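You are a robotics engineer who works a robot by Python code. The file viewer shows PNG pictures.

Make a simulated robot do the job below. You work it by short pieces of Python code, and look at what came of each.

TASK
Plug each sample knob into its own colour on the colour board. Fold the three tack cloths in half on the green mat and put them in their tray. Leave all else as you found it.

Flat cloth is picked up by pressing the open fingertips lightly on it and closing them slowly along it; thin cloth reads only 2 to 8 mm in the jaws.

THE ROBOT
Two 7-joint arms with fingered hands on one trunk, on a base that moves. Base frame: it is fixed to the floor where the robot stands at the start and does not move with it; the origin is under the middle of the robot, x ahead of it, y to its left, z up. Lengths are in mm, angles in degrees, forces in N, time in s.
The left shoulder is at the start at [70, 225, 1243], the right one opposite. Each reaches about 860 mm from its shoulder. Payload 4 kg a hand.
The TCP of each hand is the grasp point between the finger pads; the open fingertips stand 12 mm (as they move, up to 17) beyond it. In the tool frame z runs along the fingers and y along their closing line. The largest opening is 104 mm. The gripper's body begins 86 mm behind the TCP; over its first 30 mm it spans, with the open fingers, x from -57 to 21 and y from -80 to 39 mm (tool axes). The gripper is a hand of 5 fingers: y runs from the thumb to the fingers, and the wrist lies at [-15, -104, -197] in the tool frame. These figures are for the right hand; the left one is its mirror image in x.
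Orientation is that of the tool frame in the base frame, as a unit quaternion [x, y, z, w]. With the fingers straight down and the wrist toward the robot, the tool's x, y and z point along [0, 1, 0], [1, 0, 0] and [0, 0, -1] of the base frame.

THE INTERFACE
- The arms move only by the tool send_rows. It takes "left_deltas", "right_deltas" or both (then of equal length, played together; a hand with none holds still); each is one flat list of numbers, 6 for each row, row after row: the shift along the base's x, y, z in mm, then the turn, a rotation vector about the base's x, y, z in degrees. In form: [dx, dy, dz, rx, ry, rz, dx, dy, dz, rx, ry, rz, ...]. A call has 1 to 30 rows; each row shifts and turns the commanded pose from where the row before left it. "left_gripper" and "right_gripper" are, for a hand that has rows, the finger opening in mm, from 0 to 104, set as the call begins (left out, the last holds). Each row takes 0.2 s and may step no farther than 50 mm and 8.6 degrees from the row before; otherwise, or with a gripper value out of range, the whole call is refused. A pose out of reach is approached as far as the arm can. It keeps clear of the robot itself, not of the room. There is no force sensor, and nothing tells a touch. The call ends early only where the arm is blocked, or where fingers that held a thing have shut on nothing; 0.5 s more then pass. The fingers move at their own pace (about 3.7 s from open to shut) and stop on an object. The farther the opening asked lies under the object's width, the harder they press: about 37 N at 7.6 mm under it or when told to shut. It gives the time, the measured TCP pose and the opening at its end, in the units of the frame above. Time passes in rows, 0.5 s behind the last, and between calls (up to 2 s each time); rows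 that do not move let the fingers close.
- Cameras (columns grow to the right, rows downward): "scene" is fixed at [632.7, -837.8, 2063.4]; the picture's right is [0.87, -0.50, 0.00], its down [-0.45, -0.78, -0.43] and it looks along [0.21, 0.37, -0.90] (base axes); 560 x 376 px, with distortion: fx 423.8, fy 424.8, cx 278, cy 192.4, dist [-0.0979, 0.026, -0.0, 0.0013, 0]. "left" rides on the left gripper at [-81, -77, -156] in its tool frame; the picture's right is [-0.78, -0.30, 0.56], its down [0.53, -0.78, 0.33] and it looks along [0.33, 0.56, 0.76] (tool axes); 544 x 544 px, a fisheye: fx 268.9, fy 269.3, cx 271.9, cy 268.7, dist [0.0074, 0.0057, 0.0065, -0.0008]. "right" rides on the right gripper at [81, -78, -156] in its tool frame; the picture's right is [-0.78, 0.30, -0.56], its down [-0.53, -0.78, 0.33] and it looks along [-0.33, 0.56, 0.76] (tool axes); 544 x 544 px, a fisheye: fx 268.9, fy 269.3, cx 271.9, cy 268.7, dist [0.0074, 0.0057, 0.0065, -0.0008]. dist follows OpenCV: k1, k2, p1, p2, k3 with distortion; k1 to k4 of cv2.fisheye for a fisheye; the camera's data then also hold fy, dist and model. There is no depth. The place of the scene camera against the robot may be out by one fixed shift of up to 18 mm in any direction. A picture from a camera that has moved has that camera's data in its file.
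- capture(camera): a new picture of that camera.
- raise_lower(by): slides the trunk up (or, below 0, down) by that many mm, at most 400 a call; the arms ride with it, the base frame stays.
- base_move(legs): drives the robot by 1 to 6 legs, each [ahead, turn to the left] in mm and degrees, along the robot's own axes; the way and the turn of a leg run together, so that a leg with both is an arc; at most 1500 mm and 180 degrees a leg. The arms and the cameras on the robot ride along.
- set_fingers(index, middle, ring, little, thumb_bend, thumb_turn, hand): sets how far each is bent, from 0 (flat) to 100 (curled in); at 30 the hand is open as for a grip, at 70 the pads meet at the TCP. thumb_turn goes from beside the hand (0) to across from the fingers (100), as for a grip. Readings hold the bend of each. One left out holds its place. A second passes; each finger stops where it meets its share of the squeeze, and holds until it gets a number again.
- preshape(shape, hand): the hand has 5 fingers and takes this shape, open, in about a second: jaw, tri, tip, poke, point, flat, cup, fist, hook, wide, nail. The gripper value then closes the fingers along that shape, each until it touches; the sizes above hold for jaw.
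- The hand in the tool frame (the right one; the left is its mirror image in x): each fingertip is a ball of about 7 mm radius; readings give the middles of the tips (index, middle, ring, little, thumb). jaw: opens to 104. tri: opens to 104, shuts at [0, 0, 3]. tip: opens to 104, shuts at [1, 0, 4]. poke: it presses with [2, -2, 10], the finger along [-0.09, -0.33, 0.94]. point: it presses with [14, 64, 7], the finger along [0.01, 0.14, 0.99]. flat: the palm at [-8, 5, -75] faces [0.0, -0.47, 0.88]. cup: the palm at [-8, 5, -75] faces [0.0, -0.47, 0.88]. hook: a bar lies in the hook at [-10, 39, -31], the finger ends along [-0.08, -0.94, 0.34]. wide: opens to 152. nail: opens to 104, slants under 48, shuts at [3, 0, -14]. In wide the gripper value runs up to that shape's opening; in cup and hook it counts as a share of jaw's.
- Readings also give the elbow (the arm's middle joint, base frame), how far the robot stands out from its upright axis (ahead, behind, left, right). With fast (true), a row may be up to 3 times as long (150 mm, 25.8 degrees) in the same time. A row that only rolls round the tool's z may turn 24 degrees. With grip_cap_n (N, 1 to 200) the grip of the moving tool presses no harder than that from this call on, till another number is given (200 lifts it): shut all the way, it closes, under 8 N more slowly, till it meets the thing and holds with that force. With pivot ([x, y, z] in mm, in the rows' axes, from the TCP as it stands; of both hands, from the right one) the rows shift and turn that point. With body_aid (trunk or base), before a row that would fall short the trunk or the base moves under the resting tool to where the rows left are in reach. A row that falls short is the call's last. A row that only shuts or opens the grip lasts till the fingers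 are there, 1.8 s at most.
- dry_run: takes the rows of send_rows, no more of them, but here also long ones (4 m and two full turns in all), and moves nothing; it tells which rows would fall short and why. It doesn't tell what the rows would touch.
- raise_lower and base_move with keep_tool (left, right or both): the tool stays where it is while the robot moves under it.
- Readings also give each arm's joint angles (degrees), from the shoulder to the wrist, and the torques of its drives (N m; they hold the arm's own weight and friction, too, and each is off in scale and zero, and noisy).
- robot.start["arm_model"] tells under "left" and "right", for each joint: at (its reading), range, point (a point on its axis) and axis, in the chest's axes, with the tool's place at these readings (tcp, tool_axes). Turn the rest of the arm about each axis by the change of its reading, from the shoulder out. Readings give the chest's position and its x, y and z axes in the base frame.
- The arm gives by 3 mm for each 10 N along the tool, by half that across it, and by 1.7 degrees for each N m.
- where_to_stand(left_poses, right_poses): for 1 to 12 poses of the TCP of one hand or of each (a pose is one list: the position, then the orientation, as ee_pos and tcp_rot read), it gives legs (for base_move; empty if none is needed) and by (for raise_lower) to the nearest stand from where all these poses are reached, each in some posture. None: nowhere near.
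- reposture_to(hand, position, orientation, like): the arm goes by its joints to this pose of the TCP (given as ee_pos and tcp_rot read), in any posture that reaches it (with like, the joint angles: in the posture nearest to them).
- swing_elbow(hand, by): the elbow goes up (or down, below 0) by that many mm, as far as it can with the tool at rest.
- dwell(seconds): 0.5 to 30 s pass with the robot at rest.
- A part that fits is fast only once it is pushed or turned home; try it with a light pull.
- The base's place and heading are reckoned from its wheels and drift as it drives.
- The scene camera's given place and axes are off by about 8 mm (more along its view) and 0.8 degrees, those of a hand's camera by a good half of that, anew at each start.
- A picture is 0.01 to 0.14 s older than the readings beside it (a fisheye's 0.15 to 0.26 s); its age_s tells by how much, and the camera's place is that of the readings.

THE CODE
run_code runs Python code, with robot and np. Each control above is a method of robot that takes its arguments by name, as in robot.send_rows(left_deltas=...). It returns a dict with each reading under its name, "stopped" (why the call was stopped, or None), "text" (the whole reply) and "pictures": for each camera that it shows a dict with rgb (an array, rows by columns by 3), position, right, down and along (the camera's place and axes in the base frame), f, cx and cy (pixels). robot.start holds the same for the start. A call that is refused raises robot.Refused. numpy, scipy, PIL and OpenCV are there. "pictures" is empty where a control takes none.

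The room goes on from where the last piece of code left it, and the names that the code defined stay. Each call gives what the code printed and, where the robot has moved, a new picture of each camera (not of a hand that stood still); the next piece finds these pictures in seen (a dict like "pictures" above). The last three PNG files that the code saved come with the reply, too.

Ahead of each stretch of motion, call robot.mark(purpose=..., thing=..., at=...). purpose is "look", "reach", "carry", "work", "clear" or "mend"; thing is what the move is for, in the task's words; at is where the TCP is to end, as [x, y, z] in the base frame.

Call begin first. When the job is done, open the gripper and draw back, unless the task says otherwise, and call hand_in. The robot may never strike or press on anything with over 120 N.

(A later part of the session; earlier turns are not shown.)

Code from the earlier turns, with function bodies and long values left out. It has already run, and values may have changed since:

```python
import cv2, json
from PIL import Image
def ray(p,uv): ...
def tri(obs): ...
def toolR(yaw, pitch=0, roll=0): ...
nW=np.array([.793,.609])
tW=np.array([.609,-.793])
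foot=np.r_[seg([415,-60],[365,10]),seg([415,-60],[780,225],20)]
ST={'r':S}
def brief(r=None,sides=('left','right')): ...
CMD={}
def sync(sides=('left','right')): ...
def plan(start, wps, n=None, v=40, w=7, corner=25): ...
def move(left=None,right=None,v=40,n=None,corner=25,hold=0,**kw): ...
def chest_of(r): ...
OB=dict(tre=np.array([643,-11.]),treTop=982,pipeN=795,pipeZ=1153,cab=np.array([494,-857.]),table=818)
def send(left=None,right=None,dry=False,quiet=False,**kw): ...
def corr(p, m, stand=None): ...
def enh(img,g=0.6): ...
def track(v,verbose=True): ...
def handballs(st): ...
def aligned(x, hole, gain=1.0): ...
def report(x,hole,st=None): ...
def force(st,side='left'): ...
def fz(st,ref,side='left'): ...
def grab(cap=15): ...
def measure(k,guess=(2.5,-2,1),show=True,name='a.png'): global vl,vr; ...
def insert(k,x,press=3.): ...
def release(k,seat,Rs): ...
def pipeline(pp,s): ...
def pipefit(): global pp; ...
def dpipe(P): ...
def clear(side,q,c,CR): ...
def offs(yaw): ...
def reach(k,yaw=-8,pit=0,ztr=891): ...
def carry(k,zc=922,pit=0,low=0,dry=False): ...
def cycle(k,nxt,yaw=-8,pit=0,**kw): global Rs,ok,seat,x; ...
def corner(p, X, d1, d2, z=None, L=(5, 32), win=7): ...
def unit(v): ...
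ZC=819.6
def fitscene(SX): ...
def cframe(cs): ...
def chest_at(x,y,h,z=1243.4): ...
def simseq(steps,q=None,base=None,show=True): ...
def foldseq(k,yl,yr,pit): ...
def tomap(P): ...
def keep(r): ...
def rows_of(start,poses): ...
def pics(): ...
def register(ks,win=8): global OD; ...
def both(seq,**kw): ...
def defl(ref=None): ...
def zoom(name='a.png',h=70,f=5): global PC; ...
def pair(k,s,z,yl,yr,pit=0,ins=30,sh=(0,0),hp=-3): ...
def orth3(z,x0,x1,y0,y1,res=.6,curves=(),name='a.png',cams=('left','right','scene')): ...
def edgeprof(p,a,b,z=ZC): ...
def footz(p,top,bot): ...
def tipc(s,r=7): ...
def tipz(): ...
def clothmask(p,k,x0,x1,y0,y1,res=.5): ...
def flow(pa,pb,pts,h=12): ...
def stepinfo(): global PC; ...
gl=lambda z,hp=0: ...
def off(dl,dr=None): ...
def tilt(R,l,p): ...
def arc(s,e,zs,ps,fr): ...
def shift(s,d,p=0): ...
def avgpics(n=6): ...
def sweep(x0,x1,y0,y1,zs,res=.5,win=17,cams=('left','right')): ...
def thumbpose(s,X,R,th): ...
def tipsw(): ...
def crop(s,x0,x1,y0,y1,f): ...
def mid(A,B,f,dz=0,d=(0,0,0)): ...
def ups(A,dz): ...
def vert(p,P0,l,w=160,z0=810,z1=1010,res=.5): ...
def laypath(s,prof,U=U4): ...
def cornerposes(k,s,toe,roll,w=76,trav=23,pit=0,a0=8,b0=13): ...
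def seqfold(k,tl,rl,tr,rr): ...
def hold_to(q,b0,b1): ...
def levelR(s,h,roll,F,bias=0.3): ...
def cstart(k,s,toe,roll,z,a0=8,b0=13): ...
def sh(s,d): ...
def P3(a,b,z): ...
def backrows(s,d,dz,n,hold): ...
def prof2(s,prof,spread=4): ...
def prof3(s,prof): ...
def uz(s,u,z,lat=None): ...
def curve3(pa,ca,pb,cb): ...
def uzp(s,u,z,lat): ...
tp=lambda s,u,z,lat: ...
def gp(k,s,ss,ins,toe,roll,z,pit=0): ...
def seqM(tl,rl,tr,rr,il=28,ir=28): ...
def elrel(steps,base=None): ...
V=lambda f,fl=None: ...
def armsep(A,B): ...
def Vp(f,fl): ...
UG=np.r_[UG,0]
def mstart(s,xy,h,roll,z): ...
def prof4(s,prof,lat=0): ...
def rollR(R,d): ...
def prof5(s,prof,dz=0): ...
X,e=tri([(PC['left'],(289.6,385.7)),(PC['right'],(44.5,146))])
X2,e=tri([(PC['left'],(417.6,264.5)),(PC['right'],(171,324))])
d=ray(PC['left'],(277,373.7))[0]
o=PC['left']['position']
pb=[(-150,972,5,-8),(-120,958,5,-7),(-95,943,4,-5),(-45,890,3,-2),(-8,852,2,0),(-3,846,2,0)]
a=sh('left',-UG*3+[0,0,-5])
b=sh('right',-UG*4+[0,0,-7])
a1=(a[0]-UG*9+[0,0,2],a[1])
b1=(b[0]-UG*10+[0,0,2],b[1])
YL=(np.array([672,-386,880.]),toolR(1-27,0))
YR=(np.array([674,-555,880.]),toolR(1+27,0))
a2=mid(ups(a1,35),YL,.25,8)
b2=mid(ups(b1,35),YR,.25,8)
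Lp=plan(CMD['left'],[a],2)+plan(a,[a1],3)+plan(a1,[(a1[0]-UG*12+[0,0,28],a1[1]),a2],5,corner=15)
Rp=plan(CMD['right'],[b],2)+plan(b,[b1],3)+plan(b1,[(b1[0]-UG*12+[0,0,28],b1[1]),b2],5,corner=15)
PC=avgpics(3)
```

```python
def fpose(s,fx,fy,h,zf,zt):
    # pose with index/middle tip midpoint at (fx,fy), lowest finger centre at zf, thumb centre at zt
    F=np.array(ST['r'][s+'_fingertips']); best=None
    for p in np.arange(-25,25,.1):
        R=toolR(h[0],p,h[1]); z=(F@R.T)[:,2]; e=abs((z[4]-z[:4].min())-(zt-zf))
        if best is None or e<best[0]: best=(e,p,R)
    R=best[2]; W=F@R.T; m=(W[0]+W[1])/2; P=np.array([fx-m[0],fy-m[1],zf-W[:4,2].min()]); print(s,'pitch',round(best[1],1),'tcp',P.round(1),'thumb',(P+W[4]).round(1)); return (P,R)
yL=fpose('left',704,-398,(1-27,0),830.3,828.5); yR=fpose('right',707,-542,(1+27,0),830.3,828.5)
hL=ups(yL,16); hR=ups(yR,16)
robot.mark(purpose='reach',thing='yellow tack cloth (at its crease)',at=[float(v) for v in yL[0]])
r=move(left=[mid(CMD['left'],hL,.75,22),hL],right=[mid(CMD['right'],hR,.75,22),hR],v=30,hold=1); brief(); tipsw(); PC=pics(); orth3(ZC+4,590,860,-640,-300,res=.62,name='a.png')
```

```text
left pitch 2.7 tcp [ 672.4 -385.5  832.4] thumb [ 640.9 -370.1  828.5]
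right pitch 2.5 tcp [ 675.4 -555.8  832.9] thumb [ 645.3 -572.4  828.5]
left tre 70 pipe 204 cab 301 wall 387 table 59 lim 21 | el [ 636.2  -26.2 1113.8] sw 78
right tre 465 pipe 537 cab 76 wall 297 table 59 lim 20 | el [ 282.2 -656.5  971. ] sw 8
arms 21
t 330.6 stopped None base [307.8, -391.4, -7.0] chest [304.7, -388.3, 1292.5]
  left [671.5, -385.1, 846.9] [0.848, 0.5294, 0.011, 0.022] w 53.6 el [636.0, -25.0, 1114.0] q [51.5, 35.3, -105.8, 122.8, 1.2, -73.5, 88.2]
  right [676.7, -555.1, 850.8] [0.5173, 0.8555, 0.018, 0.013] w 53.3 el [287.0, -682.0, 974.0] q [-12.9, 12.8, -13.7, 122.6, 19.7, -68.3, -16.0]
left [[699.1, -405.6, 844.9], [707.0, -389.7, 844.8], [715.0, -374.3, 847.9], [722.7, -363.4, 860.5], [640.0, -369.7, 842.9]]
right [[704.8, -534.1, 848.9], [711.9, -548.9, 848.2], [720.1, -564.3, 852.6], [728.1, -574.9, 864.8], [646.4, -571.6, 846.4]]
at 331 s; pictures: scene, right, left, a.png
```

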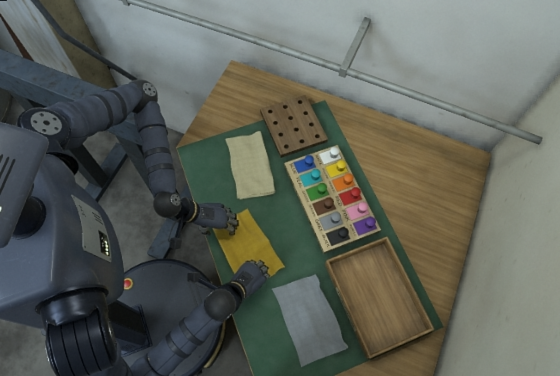

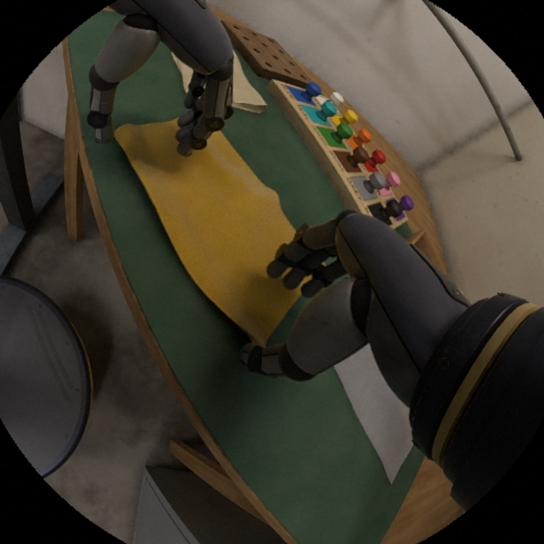

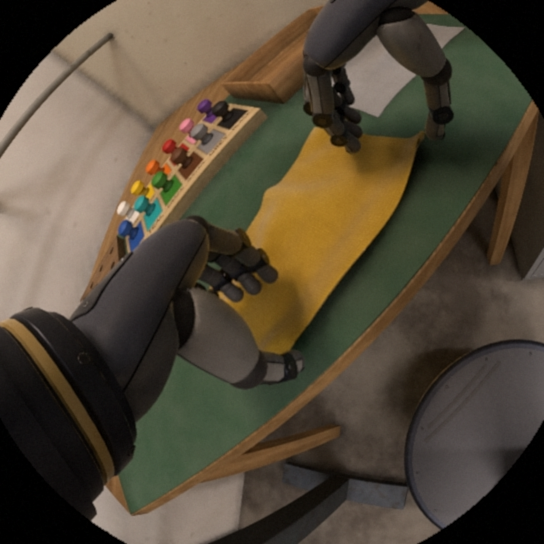

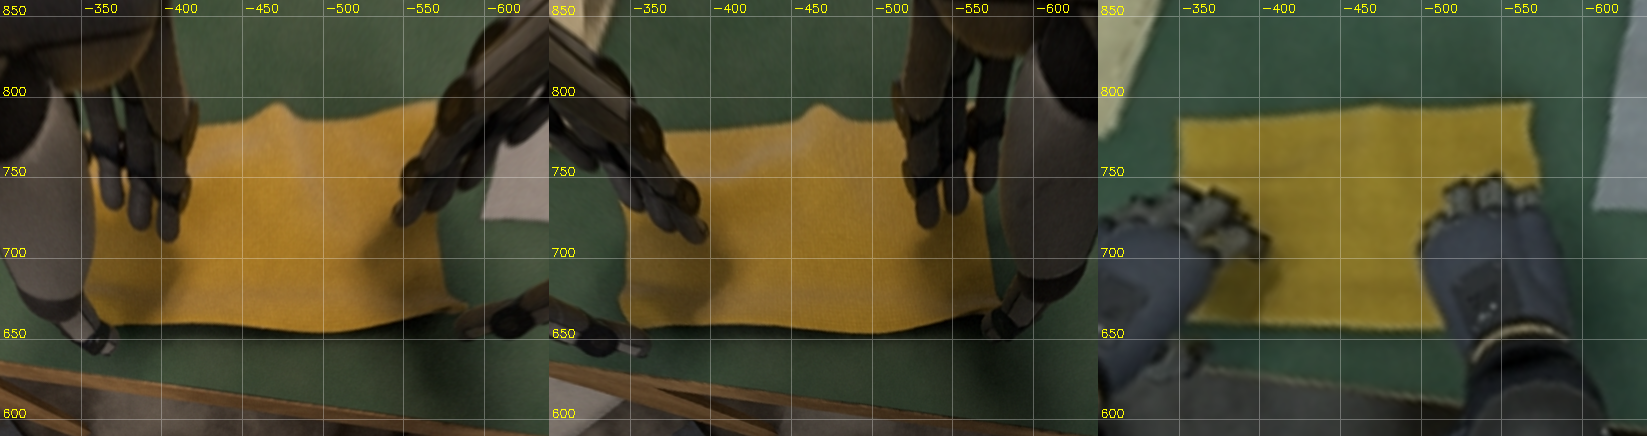

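```python
robot.mark(purpose='work',thing='yellow tack cloth (even up the fold)',at=[float(v) for v in yL[0]+[-22,0,0]])
yR=(yR[0]+[-1,0,-1],yR[1]); yL=(yL[0]+[0,0,.8],yL[1])
o=lambda P,d:(P[0]+np.array(d,float),P[1])
Lp=plan(CMD['left'],[yL],3)+plan(yL,[o(yL,[-22,0,0])],5)+[o(yL,[-22,0,5]),o(yL,[-21,0,9]),o(yL,[-21,0,9])]
Rp=plan(CMD['right'],[yR],3)+plan(yR,[o(yR,[-22,0,0])],5)+[o(yR,[-22,0,5]),o(yR,[-21,0,9]),o(yR,[-21,0,9])]
r=send(Lp,Rp); brief(); tipsw(); zoom('b.png',h=130,f=2.5); orth3(ZC+4,590,860,-640,-300,res=.62,name='a.png')
```

```text
left tre 56 pipe 205 cab 410 wall 388 table 44 lim 20 | el [ 630.5  -28.7 1103.6] sw 75
right tre 464 pipe 540 cab 165 wall 508 table 42 lim 20 | el [ 261.3 -684.5  979.9] sw 14
arms 48
t 333.1 stopped None base [307.8, -391.4, -7.0] chest [304.7, -388.4, 1292.1]
  left [651.0, -385.1, 841.4] [0.848, 0.5294, 0.011, 0.022] w 54.0 el [629.0, -27.0, 1103.0] q [49.2, 34.7, -107.0, 124.1, -1.9, -76.0, 89.4]
  right [654.3, -556.1, 842.7] [0.5173, 0.8555, 0.019, 0.014] w 53.3 el [262.0, -685.0, 980.0] q [-17.4, 13.9, -13.5, 124.5, 19.4, -65.6, -16.1]
left [[678.6, -405.6, 839.4], [686.5, -389.7, 839.3], [694.5, -374.3, 842.4], [702.2, -363.4, 855.0], [619.5, -369.7, 837.4]]
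right [[682.4, -535.1, 840.9], [689.5, -549.9, 840.2], [697.7, -565.3, 844.6], [705.7, -575.9, 856.8], [624.1, -572.5, 838.2]]
at 333 s; pictures: scene, right, left, b.png, a.png
```

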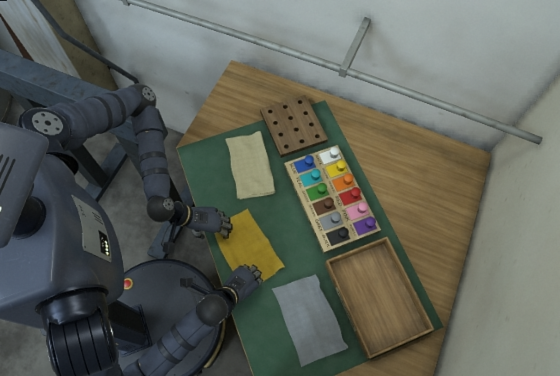

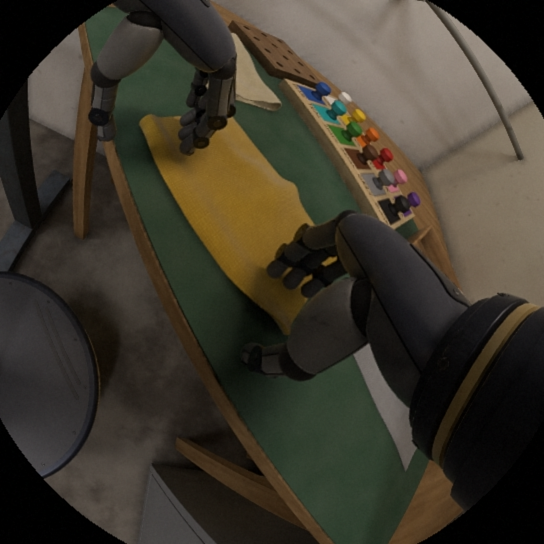

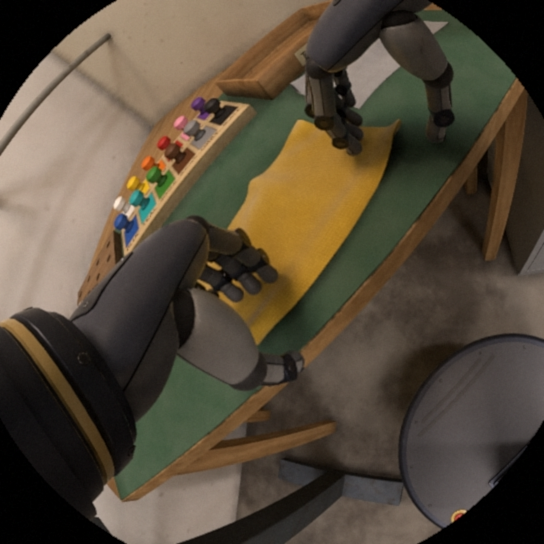

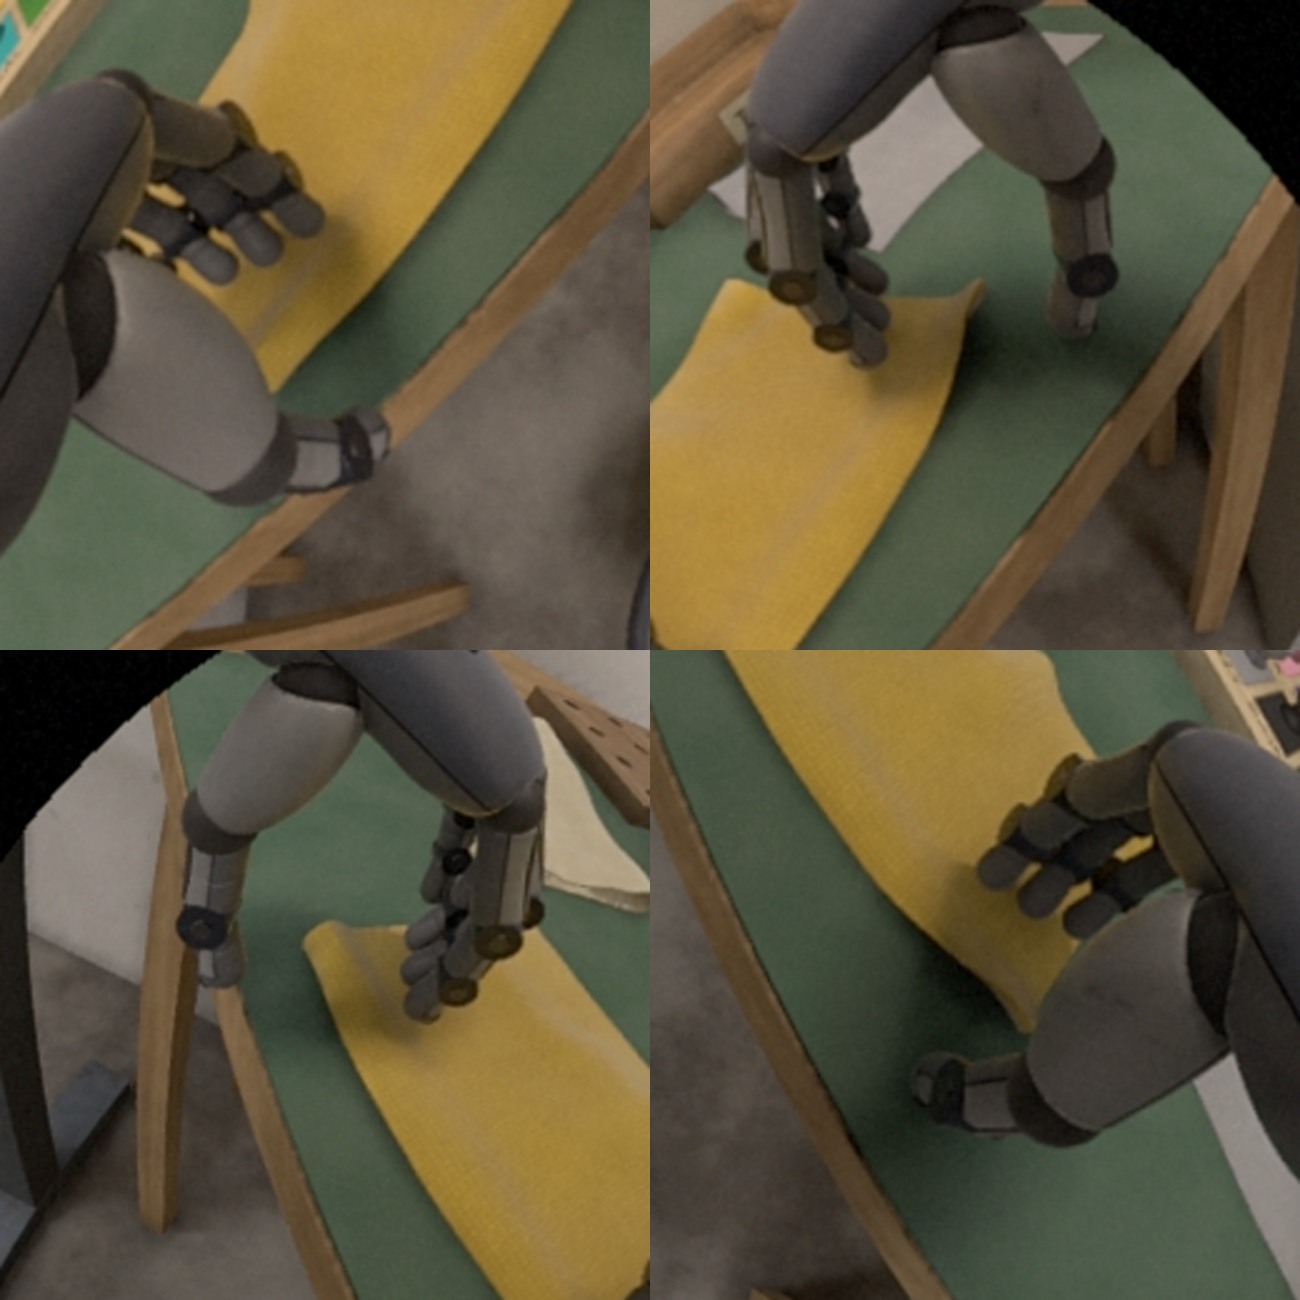

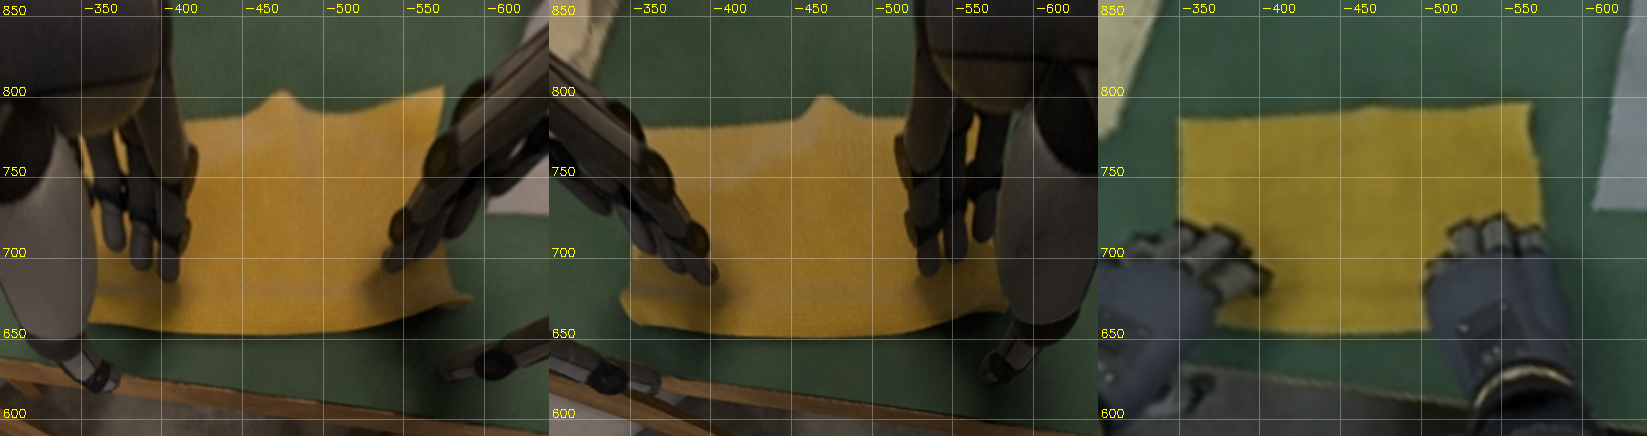

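```python
TH={s:np.array(ST['r'][s+'_fingertips'][4]) for s in('left','right')}
RY={s:tilt(CMD[s][1],np.array([0,1.]),9) for s in('left','right')}
ty=lambda s,x,z:thumbpose(s,[x,-373 if s=='left' else -560,z],RY[s],TH[s])
wl=[ups(CMD['left'],14),ty('left',680,850),ty('left',708,842),ty('left',709,830)]; wr=[ups(CMD['right'],14),ty('right',685,850),ty('right',715,842),ty('right',716,829)]
robot.mark(purpose='mend',thing='yellow tack cloth (even up the fold with the thumbs)',at=[float(v) for v in ty('left',680,830)[0]])
r=move(left=wl,right=wr,n=7,corner=10); tipsw()
r=move(left=[ty('left',680,830)],right=[ty('right',685,829)],n=5,hold=1,quiet=True); brief(); tipsw(); zoom('b.png',h=130,f=2.5); orth3(ZC+4,590,860,-640,-300,res=.62,name='a.png')
```

```text
left tre 63 pipe 201 cab 410 wall 384 table 50 lim 19 | el [ 643.3  -33.2 1116.3] sw 82
right tre 449 pipe 487 cab 167 wall 481 table 50 lim 19 | el [ 322.6 -670.9  966.4] sw 11
arms 33
left [[765.8, -409.3, 841.7], [773.6, -393.3, 842.9], [781.1, -378.0, 847.1], [786.7, -367.2, 860.9], [708.1, -372.0, 830.4]]
right [[774.6, -522.7, 843.5], [781.8, -537.6, 844.0], [789.2, -552.9, 849.6], [795.1, -563.6, 862.8], [717.4, -560.1, 831.7]]
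t 336.6 stopped None base [307.8, -391.4, -7.0] chest [304.7, -388.4, 1293.0]
  left [711.6, -389.2, 839.5] [0.8451, 0.5255, 0.077, 0.062] w 53.3 el [635.0, -32.0, 1107.0] q [50.5, 33.8, -106.2, 117.2, -8.3, -72.4, 89.1]
  right [715.4, -543.5, 840.9] [0.5137, 0.8521, 0.059, 0.0811] w 54.0 el [296.0, -690.0, 974.0] q [-11.0, 14.2, -18.0, 116.8, 16.9, -54.2, -15.1]
left [[739.2, -409.8, 841.7], [747.0, -393.8, 842.9], [754.5, -378.5, 847.2], [760.1, -367.6, 860.9], [681.7, -375.0, 830.2]]
right [[743.4, -522.4, 843.5], [750.6, -537.3, 844.0], [758.0, -552.6, 849.6], [764.0, -563.3, 862.9], [686.3, -559.4, 832.0]]
at 337 s; pictures: scene, right, left, b.png, a.png
```

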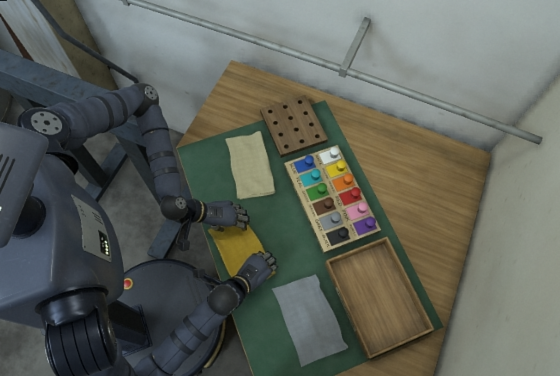

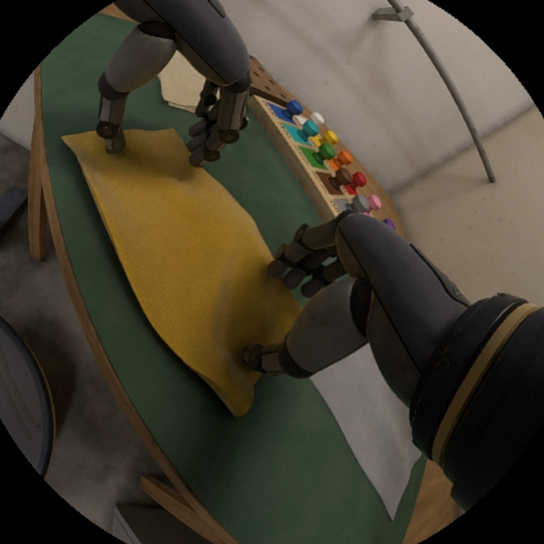

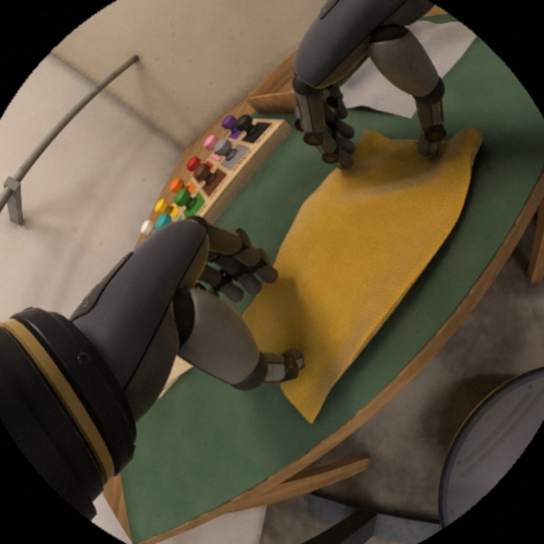

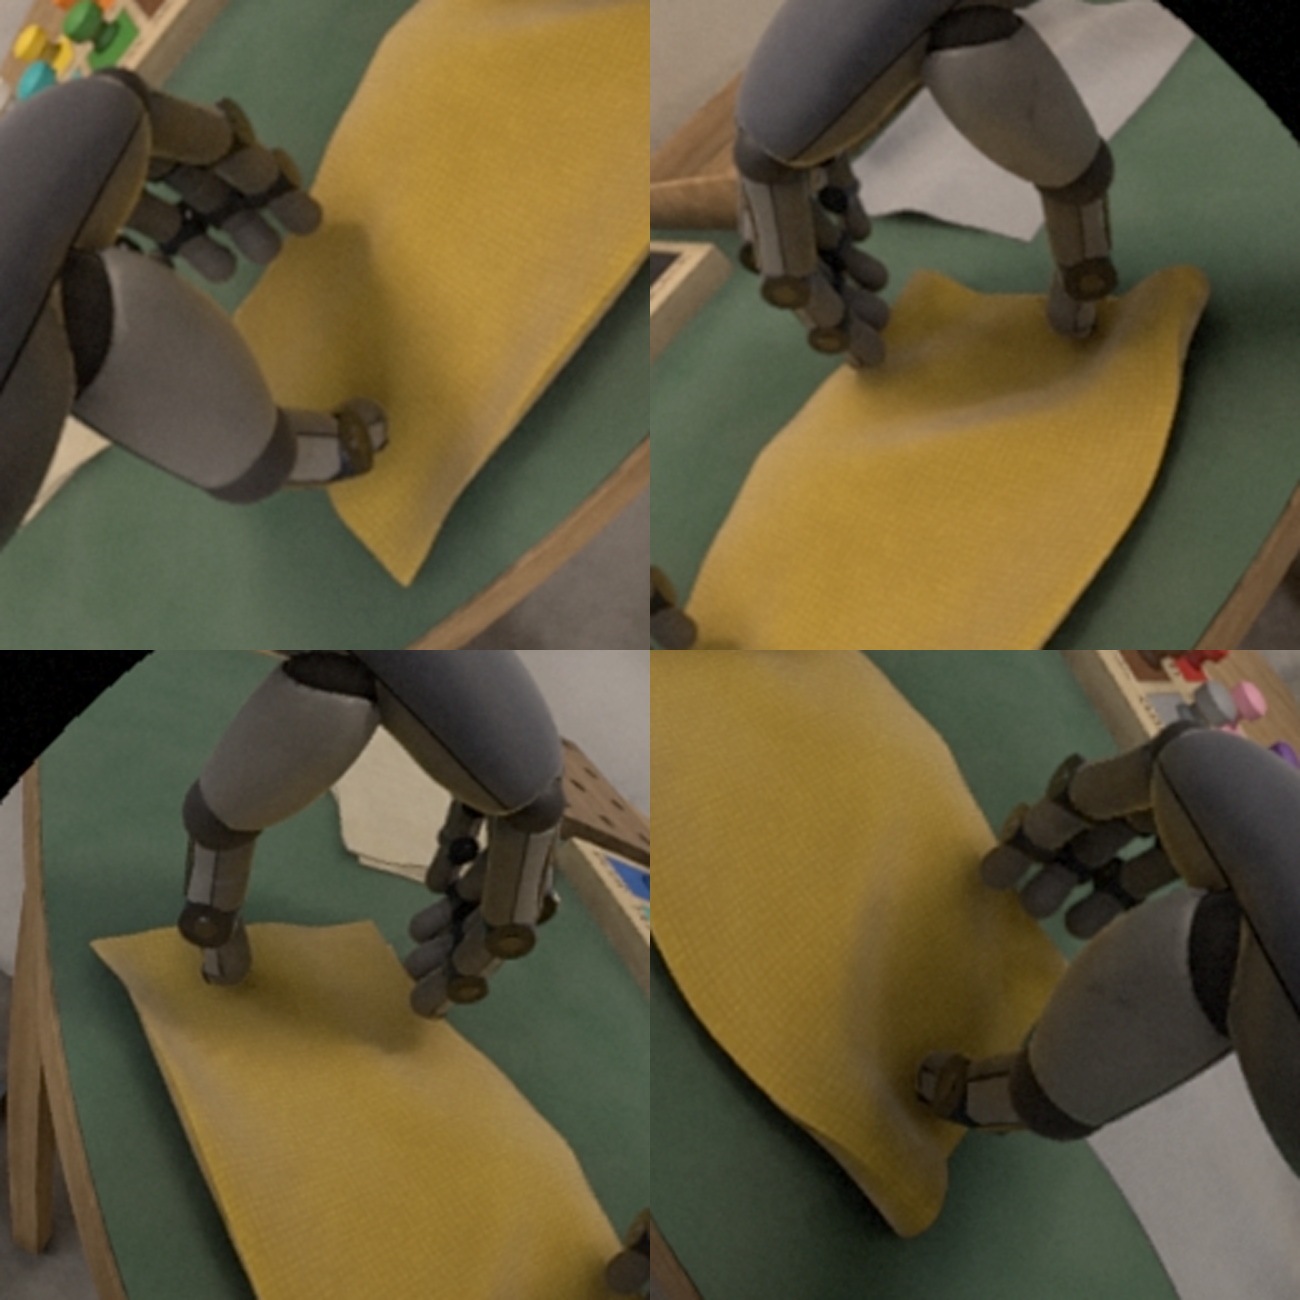

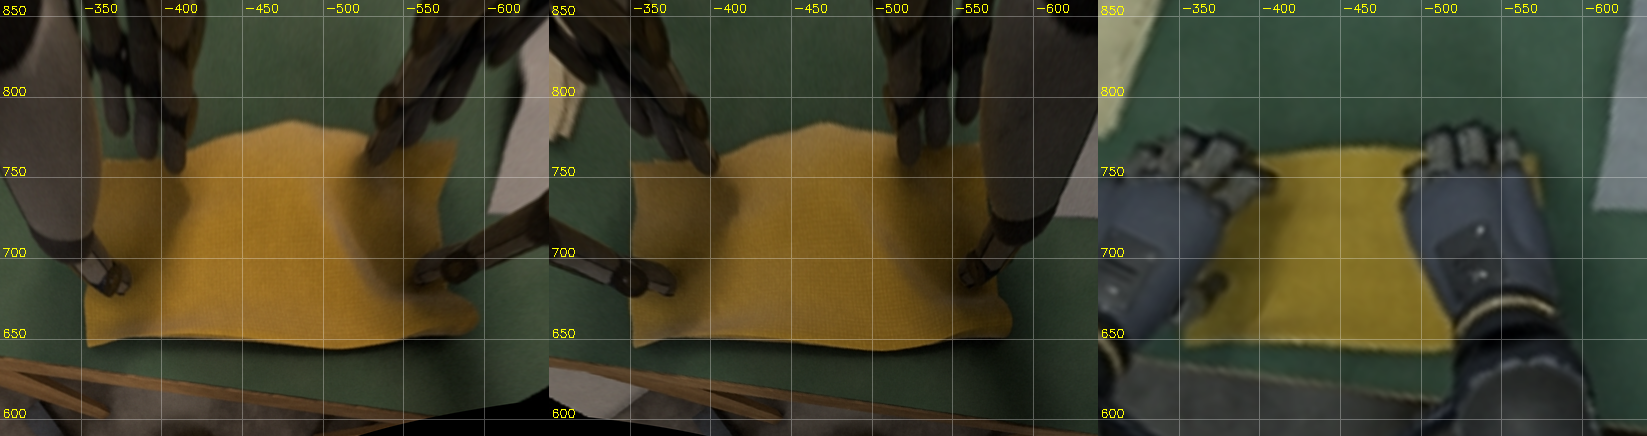

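```python
import inspect
brief()
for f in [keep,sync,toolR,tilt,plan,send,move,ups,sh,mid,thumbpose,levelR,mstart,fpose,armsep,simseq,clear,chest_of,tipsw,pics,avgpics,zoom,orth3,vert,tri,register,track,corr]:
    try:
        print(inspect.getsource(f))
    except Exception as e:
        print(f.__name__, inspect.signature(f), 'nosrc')
```

```text
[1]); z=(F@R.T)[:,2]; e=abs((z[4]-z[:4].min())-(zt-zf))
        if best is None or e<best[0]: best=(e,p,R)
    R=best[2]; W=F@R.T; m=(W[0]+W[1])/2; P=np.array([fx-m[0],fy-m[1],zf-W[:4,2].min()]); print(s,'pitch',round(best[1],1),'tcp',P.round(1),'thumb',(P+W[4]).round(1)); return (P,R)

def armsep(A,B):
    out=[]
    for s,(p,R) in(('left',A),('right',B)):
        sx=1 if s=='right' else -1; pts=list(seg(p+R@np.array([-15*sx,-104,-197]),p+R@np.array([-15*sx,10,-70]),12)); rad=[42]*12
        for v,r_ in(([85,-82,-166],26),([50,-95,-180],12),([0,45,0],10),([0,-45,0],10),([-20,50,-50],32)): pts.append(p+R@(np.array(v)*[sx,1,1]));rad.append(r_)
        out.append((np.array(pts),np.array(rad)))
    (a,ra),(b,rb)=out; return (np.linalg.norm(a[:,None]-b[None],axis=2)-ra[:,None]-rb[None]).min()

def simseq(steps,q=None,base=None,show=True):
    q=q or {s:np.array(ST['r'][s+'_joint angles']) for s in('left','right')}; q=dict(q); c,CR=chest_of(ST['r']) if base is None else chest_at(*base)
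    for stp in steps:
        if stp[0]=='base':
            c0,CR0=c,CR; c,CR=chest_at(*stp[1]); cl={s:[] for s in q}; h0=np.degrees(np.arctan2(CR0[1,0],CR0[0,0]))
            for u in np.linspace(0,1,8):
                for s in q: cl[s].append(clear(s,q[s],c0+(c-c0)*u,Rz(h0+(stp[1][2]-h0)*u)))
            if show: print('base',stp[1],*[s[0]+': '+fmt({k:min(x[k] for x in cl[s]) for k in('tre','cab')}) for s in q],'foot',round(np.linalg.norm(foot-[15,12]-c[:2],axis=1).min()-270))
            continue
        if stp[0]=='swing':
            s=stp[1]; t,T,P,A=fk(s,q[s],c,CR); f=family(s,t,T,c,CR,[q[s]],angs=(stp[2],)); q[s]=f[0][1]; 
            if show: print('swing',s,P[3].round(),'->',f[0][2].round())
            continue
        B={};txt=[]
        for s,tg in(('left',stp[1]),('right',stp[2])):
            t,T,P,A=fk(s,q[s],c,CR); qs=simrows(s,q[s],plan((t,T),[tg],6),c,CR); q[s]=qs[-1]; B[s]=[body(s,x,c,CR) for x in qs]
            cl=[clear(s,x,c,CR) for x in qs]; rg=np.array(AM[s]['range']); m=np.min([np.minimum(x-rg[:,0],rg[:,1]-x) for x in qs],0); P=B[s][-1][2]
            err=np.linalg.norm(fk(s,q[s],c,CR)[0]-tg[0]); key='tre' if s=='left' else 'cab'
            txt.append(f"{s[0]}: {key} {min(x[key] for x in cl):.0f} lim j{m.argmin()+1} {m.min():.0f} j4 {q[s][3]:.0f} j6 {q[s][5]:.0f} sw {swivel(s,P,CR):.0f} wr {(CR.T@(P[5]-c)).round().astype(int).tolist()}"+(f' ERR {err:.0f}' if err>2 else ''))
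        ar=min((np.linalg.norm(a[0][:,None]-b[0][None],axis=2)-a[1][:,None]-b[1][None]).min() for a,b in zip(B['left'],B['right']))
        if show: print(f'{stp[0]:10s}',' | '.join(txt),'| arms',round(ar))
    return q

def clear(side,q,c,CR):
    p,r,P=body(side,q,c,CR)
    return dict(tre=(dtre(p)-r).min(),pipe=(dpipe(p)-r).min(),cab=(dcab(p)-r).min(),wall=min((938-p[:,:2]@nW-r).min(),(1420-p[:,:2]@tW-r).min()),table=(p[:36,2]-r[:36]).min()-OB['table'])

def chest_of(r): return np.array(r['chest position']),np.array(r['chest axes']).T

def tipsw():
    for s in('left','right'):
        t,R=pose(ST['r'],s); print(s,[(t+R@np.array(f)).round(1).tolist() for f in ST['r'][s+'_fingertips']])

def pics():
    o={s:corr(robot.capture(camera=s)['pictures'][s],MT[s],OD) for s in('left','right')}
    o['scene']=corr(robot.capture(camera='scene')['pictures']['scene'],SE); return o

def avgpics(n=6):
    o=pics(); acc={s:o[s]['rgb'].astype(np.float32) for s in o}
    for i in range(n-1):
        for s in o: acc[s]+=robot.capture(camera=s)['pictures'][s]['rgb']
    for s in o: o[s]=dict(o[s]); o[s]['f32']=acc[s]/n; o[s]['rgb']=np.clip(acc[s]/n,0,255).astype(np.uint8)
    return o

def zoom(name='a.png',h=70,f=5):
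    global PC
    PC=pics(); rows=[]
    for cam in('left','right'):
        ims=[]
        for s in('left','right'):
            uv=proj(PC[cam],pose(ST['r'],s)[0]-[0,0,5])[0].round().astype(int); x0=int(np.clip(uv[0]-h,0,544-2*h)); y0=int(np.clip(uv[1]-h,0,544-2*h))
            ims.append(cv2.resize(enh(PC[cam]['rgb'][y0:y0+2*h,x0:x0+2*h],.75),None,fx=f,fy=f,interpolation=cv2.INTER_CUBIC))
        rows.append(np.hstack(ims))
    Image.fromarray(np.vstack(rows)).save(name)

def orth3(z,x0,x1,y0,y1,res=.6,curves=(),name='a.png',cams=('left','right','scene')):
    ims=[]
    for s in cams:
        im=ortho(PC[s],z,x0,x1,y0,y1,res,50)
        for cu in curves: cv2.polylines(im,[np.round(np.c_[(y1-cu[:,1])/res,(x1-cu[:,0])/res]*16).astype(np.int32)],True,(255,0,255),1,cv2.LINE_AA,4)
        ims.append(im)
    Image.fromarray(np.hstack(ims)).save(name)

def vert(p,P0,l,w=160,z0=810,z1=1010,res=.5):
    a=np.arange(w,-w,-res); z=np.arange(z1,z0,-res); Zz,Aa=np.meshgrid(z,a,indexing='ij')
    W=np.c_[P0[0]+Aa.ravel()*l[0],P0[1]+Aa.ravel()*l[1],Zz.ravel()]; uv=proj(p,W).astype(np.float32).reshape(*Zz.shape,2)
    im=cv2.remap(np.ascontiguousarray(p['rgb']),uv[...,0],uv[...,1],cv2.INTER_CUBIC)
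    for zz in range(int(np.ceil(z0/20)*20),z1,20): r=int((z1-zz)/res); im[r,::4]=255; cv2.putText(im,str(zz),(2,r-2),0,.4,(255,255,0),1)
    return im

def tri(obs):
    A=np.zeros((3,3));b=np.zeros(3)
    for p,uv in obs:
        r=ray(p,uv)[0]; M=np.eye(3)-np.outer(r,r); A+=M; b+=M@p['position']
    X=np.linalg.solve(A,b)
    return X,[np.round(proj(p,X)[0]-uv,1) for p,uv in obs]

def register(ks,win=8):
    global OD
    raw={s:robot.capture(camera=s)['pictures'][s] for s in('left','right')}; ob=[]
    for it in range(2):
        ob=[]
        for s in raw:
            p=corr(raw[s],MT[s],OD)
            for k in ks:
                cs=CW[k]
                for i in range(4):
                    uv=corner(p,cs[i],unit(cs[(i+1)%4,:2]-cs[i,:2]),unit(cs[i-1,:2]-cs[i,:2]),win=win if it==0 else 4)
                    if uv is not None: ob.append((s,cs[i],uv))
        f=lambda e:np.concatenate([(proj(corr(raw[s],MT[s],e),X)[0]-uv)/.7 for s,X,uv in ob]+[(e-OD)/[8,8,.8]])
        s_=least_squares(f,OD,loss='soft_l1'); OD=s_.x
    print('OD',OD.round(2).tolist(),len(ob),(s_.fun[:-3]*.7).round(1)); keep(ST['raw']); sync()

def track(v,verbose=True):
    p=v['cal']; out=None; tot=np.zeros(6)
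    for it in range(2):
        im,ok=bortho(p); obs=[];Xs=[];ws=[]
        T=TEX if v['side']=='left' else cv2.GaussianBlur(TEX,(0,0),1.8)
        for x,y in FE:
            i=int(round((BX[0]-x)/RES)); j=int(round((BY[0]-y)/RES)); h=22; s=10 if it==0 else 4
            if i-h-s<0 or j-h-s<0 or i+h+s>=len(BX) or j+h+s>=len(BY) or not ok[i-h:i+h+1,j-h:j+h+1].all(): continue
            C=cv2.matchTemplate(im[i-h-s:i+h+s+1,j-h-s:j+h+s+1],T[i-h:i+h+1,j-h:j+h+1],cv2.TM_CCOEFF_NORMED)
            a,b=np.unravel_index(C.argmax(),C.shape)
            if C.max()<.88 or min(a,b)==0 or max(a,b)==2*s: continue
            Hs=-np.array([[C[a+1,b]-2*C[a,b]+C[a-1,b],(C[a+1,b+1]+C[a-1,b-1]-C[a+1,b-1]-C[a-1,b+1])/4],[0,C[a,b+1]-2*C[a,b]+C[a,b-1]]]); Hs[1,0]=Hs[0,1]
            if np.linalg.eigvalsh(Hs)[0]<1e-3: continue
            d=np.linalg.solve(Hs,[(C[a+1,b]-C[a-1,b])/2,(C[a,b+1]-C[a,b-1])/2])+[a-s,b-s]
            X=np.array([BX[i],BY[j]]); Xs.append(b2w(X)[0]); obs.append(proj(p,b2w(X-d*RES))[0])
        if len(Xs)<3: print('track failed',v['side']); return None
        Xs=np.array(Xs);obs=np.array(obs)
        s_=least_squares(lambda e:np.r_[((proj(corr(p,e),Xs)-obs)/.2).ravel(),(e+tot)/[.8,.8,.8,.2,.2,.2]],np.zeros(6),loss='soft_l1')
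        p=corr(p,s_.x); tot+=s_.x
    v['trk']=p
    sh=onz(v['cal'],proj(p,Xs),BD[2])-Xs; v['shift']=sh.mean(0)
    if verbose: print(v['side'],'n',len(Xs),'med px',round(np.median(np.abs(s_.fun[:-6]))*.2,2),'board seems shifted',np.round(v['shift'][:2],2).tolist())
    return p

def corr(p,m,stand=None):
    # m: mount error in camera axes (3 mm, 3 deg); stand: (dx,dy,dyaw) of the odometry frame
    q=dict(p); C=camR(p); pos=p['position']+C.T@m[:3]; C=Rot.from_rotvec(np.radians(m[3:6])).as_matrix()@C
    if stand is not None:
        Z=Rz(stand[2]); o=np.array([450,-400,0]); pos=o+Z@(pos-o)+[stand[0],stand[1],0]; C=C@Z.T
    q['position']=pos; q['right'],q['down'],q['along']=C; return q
at 337 s; pictures: none, as the robot has not moved
```

```python
brief()
```

```text
t 336.6 stopped None base [307.8, -391.4, -7.0] chest [304.7, -388.4, 1293.0]
  left [711.6, -389.2, 839.5] [0.8451, 0.5255, 0.077, 0.062] w 53.3 el [635.0, -32.0, 1107.0] q [50.5, 33.8, -106.2, 117.2, -8.3, -72.4, 89.1]
  right [715.4, -543.5, 840.9] [0.5137, 0.8521, 0.059, 0.0811] w 54.0 el [296.0, -690.0, 974.0] q [-11.0, 14.2, -18.0, 116.8, 16.9, -54.2, -15.1]
at 337 s; pictures: none, as the robot has not moved
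```

```python
PC=avgpics(4)
Image.fromarray(cv2.resize(PC['scene']['rgb'],None,fx=2.5,fy=2.5,interpolation=cv2.INTER_CUBIC)).save('s1.png')
Image.fromarray(np.hstack([cv2.resize(enh(PC[s]['rgb'],.8),None,fx=1.6,fy=1.6,interpolation=cv2.INTER_CUBIC) for s in('left','right')])).save('s2.png')
orth3(822,590,850,-640,-290,.5,name='s3.png')
tipsw(); print(ST['r'].keys())
print(ST['r']['text'])
```

```text
left [[739.2, -409.8, 841.7], [747.0, -393.8, 842.9], [754.5, -378.5, 847.2], [760.1, -367.6, 860.9], [681.7, -375.0, 830.2]]
right [[743.4, -522.4, 843.5], [750.6, -537.3, 844.0], [758.0, -552.6, 849.6], [764.0, -563.3, 862.9], [686.3, -559.4, 832.0]]
dict_keys(['stopped', 'text', 't', 'left_ee_pos', 'left_tcp_rot', 'left_gripper_width', 'left_shape', 'left_bend', 'left_fingertips', 'left_joint angles', 'left_joint torques', 'left_elbow', 'right_ee_pos', 'right_tcp_rot', 'right_gripper_width', 'right_shape', 'right_bend', 'right_fingertips', 'right_joint angles', 'right_joint torques', 'right_elbow', "left joints allow a turn about the tool's z of", "right joints allow a turn about the tool's z of", 'trunk travel left (down, up)', 'robot x, y, heading', 'stands out', 'chest position', 'chest axes', 'pictures'])
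t: 336.6
left_ee_pos: [714.6, -390.7, 839.5]
left_tcp_rot: [0.845, 0.526, 0.077, 0.062]
left_gripper_width: 53.3
left_shape: jaw
left_bend: [49.0, 49.0, 49.0, 49.0, 50.0, 99.0]
left_fingertips: [[-6.3, 33.7, 3.7], [11.5, 33.8, 3.7], [28.8, 34.4, 0.6], [41.9, 37.1, -12.0], [-0.9, -34.2, 2.9]]
left_joint angles: [50.5, 33.8, -106.2, 117.2, -8.3, -72.4, 89.1]
left_joint torques: [10.77, 0.5, 2.21, 2.94, 0.06, -0.11, -0.51]
left_elbow: [638.0, -34.0, 1107.0]
right_ee_pos: [718.6, -545.0, 840.9]
right_tcp_rot: [0.513, 0.852, 0.059, 0.081]
right_gripper_width: 54.0
right_shape: jaw
right_bend: [49.0, 49.0, 50.0, 49.0, 51.0, 100.0]
right_fingertips: [[5.6, 34.5, 3.4], [-10.9, 33.9, 4.1], [-28.3, 34.2, -0.2], [-41.5, 36.9, -12.2], [0.0, -34.2, 2.7]]
right_joint angles: [-11.0, 14.2, -18.0, 116.8, 16.9, -54.2, -15.1]
right_joint torques: [3.25, 1.82, 1.86, 6.48, 0.04, 0.28, -0.18]
right_elbow: [299.0, -692.0, 974.0]
left joints allow a turn about the tool's z of: [80.0, -90.0]
right joints allow a turn about the tool's z of: [30.0, -270.0]
trunk travel left (down, up): [-788.0, 152.0]
robot x, y, heading: [307.8, -391.4, -7.0]
stands out: [490.0, 270.0, 460.0, 370.0]
chest position: [307.7, -390.3, 1293.0]
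chest axes: [[0.993, -0.1183, -0.0001], [0.1183, 0.993, -0.0001], [0.0001, 0.0001, 1.0]]
at 337 s; pictures: s1.png, s2.png
```

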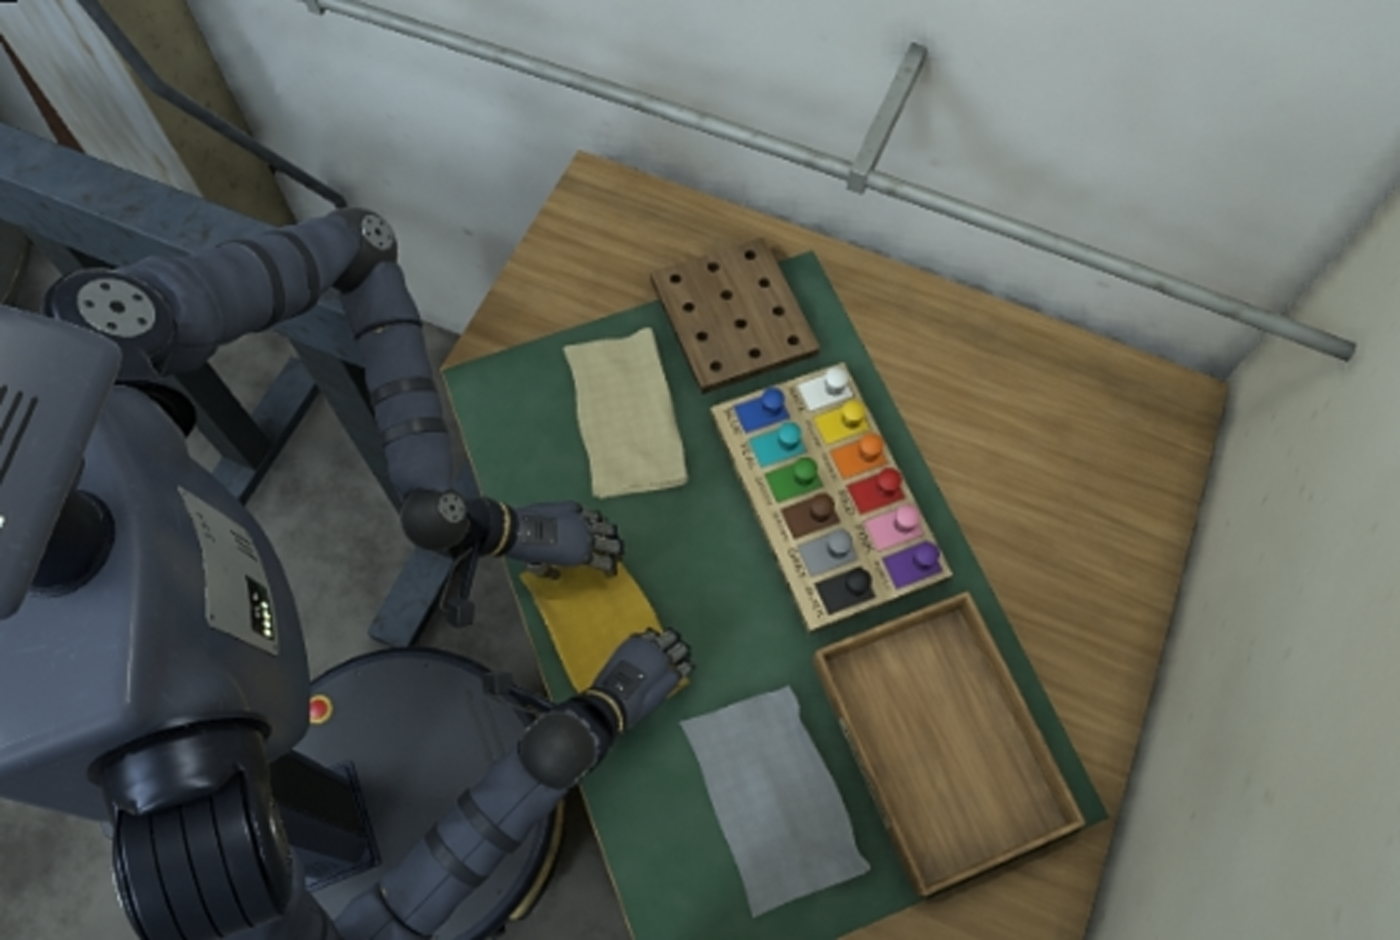

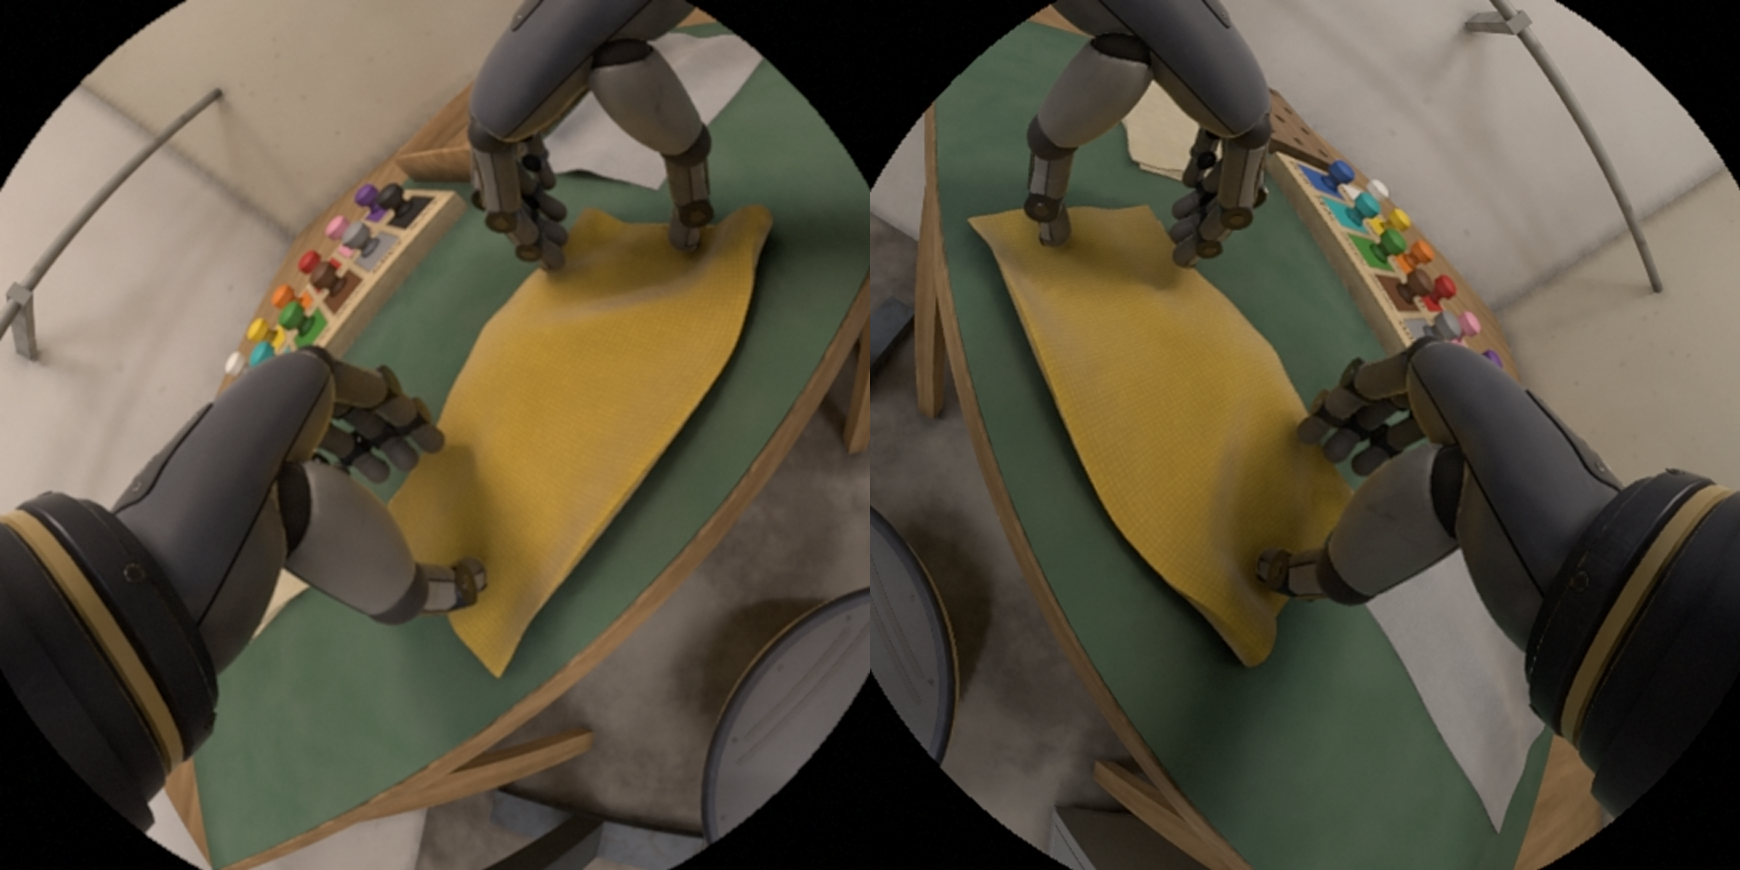

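```python
orth3(826,590,850,-640,-290,.6,name='y_o1.png')
print(nW,tW,OB,foot)
```

```text
[0.8 0.6] [ 0.6 -0.8] {'tre': array([643., -11.]), 'treTop': 982, 'pipeN': 762, 'pipeZ': 1155.6, 'cab': array([ 494., -857.]), 'table': 818} [[415.  -60. ]
 [407.9 -50. ]
 [400.7 -40. ]
 [393.6 -30. ]
 [386.4 -20. ]
 [379.3 -10. ]
 [372.1   0. ]
 [365.   10. ]
 [415.  -60. ]
 [434.2 -45. ]
 [453.4 -30. ]
 [472.6 -15. ]
 [491.8   0. ]
 [511.1  15. ]
 [530.3  30. ]
 [549.5  45. ]
 [568.7  60. ]
 [587.9  75. ]
 [607.1  90. ]
 [626.3 105. ]
 [645.5 120. ]
 [664.7 135. ]
 [683.9 150. ]
 [703.2 165. ]
 [722.4 180. ]
 [741.6 195. ]
 [760.8 210. ]
 [780.  225. ]]
at 337 s; pictures: y_o1.png
```

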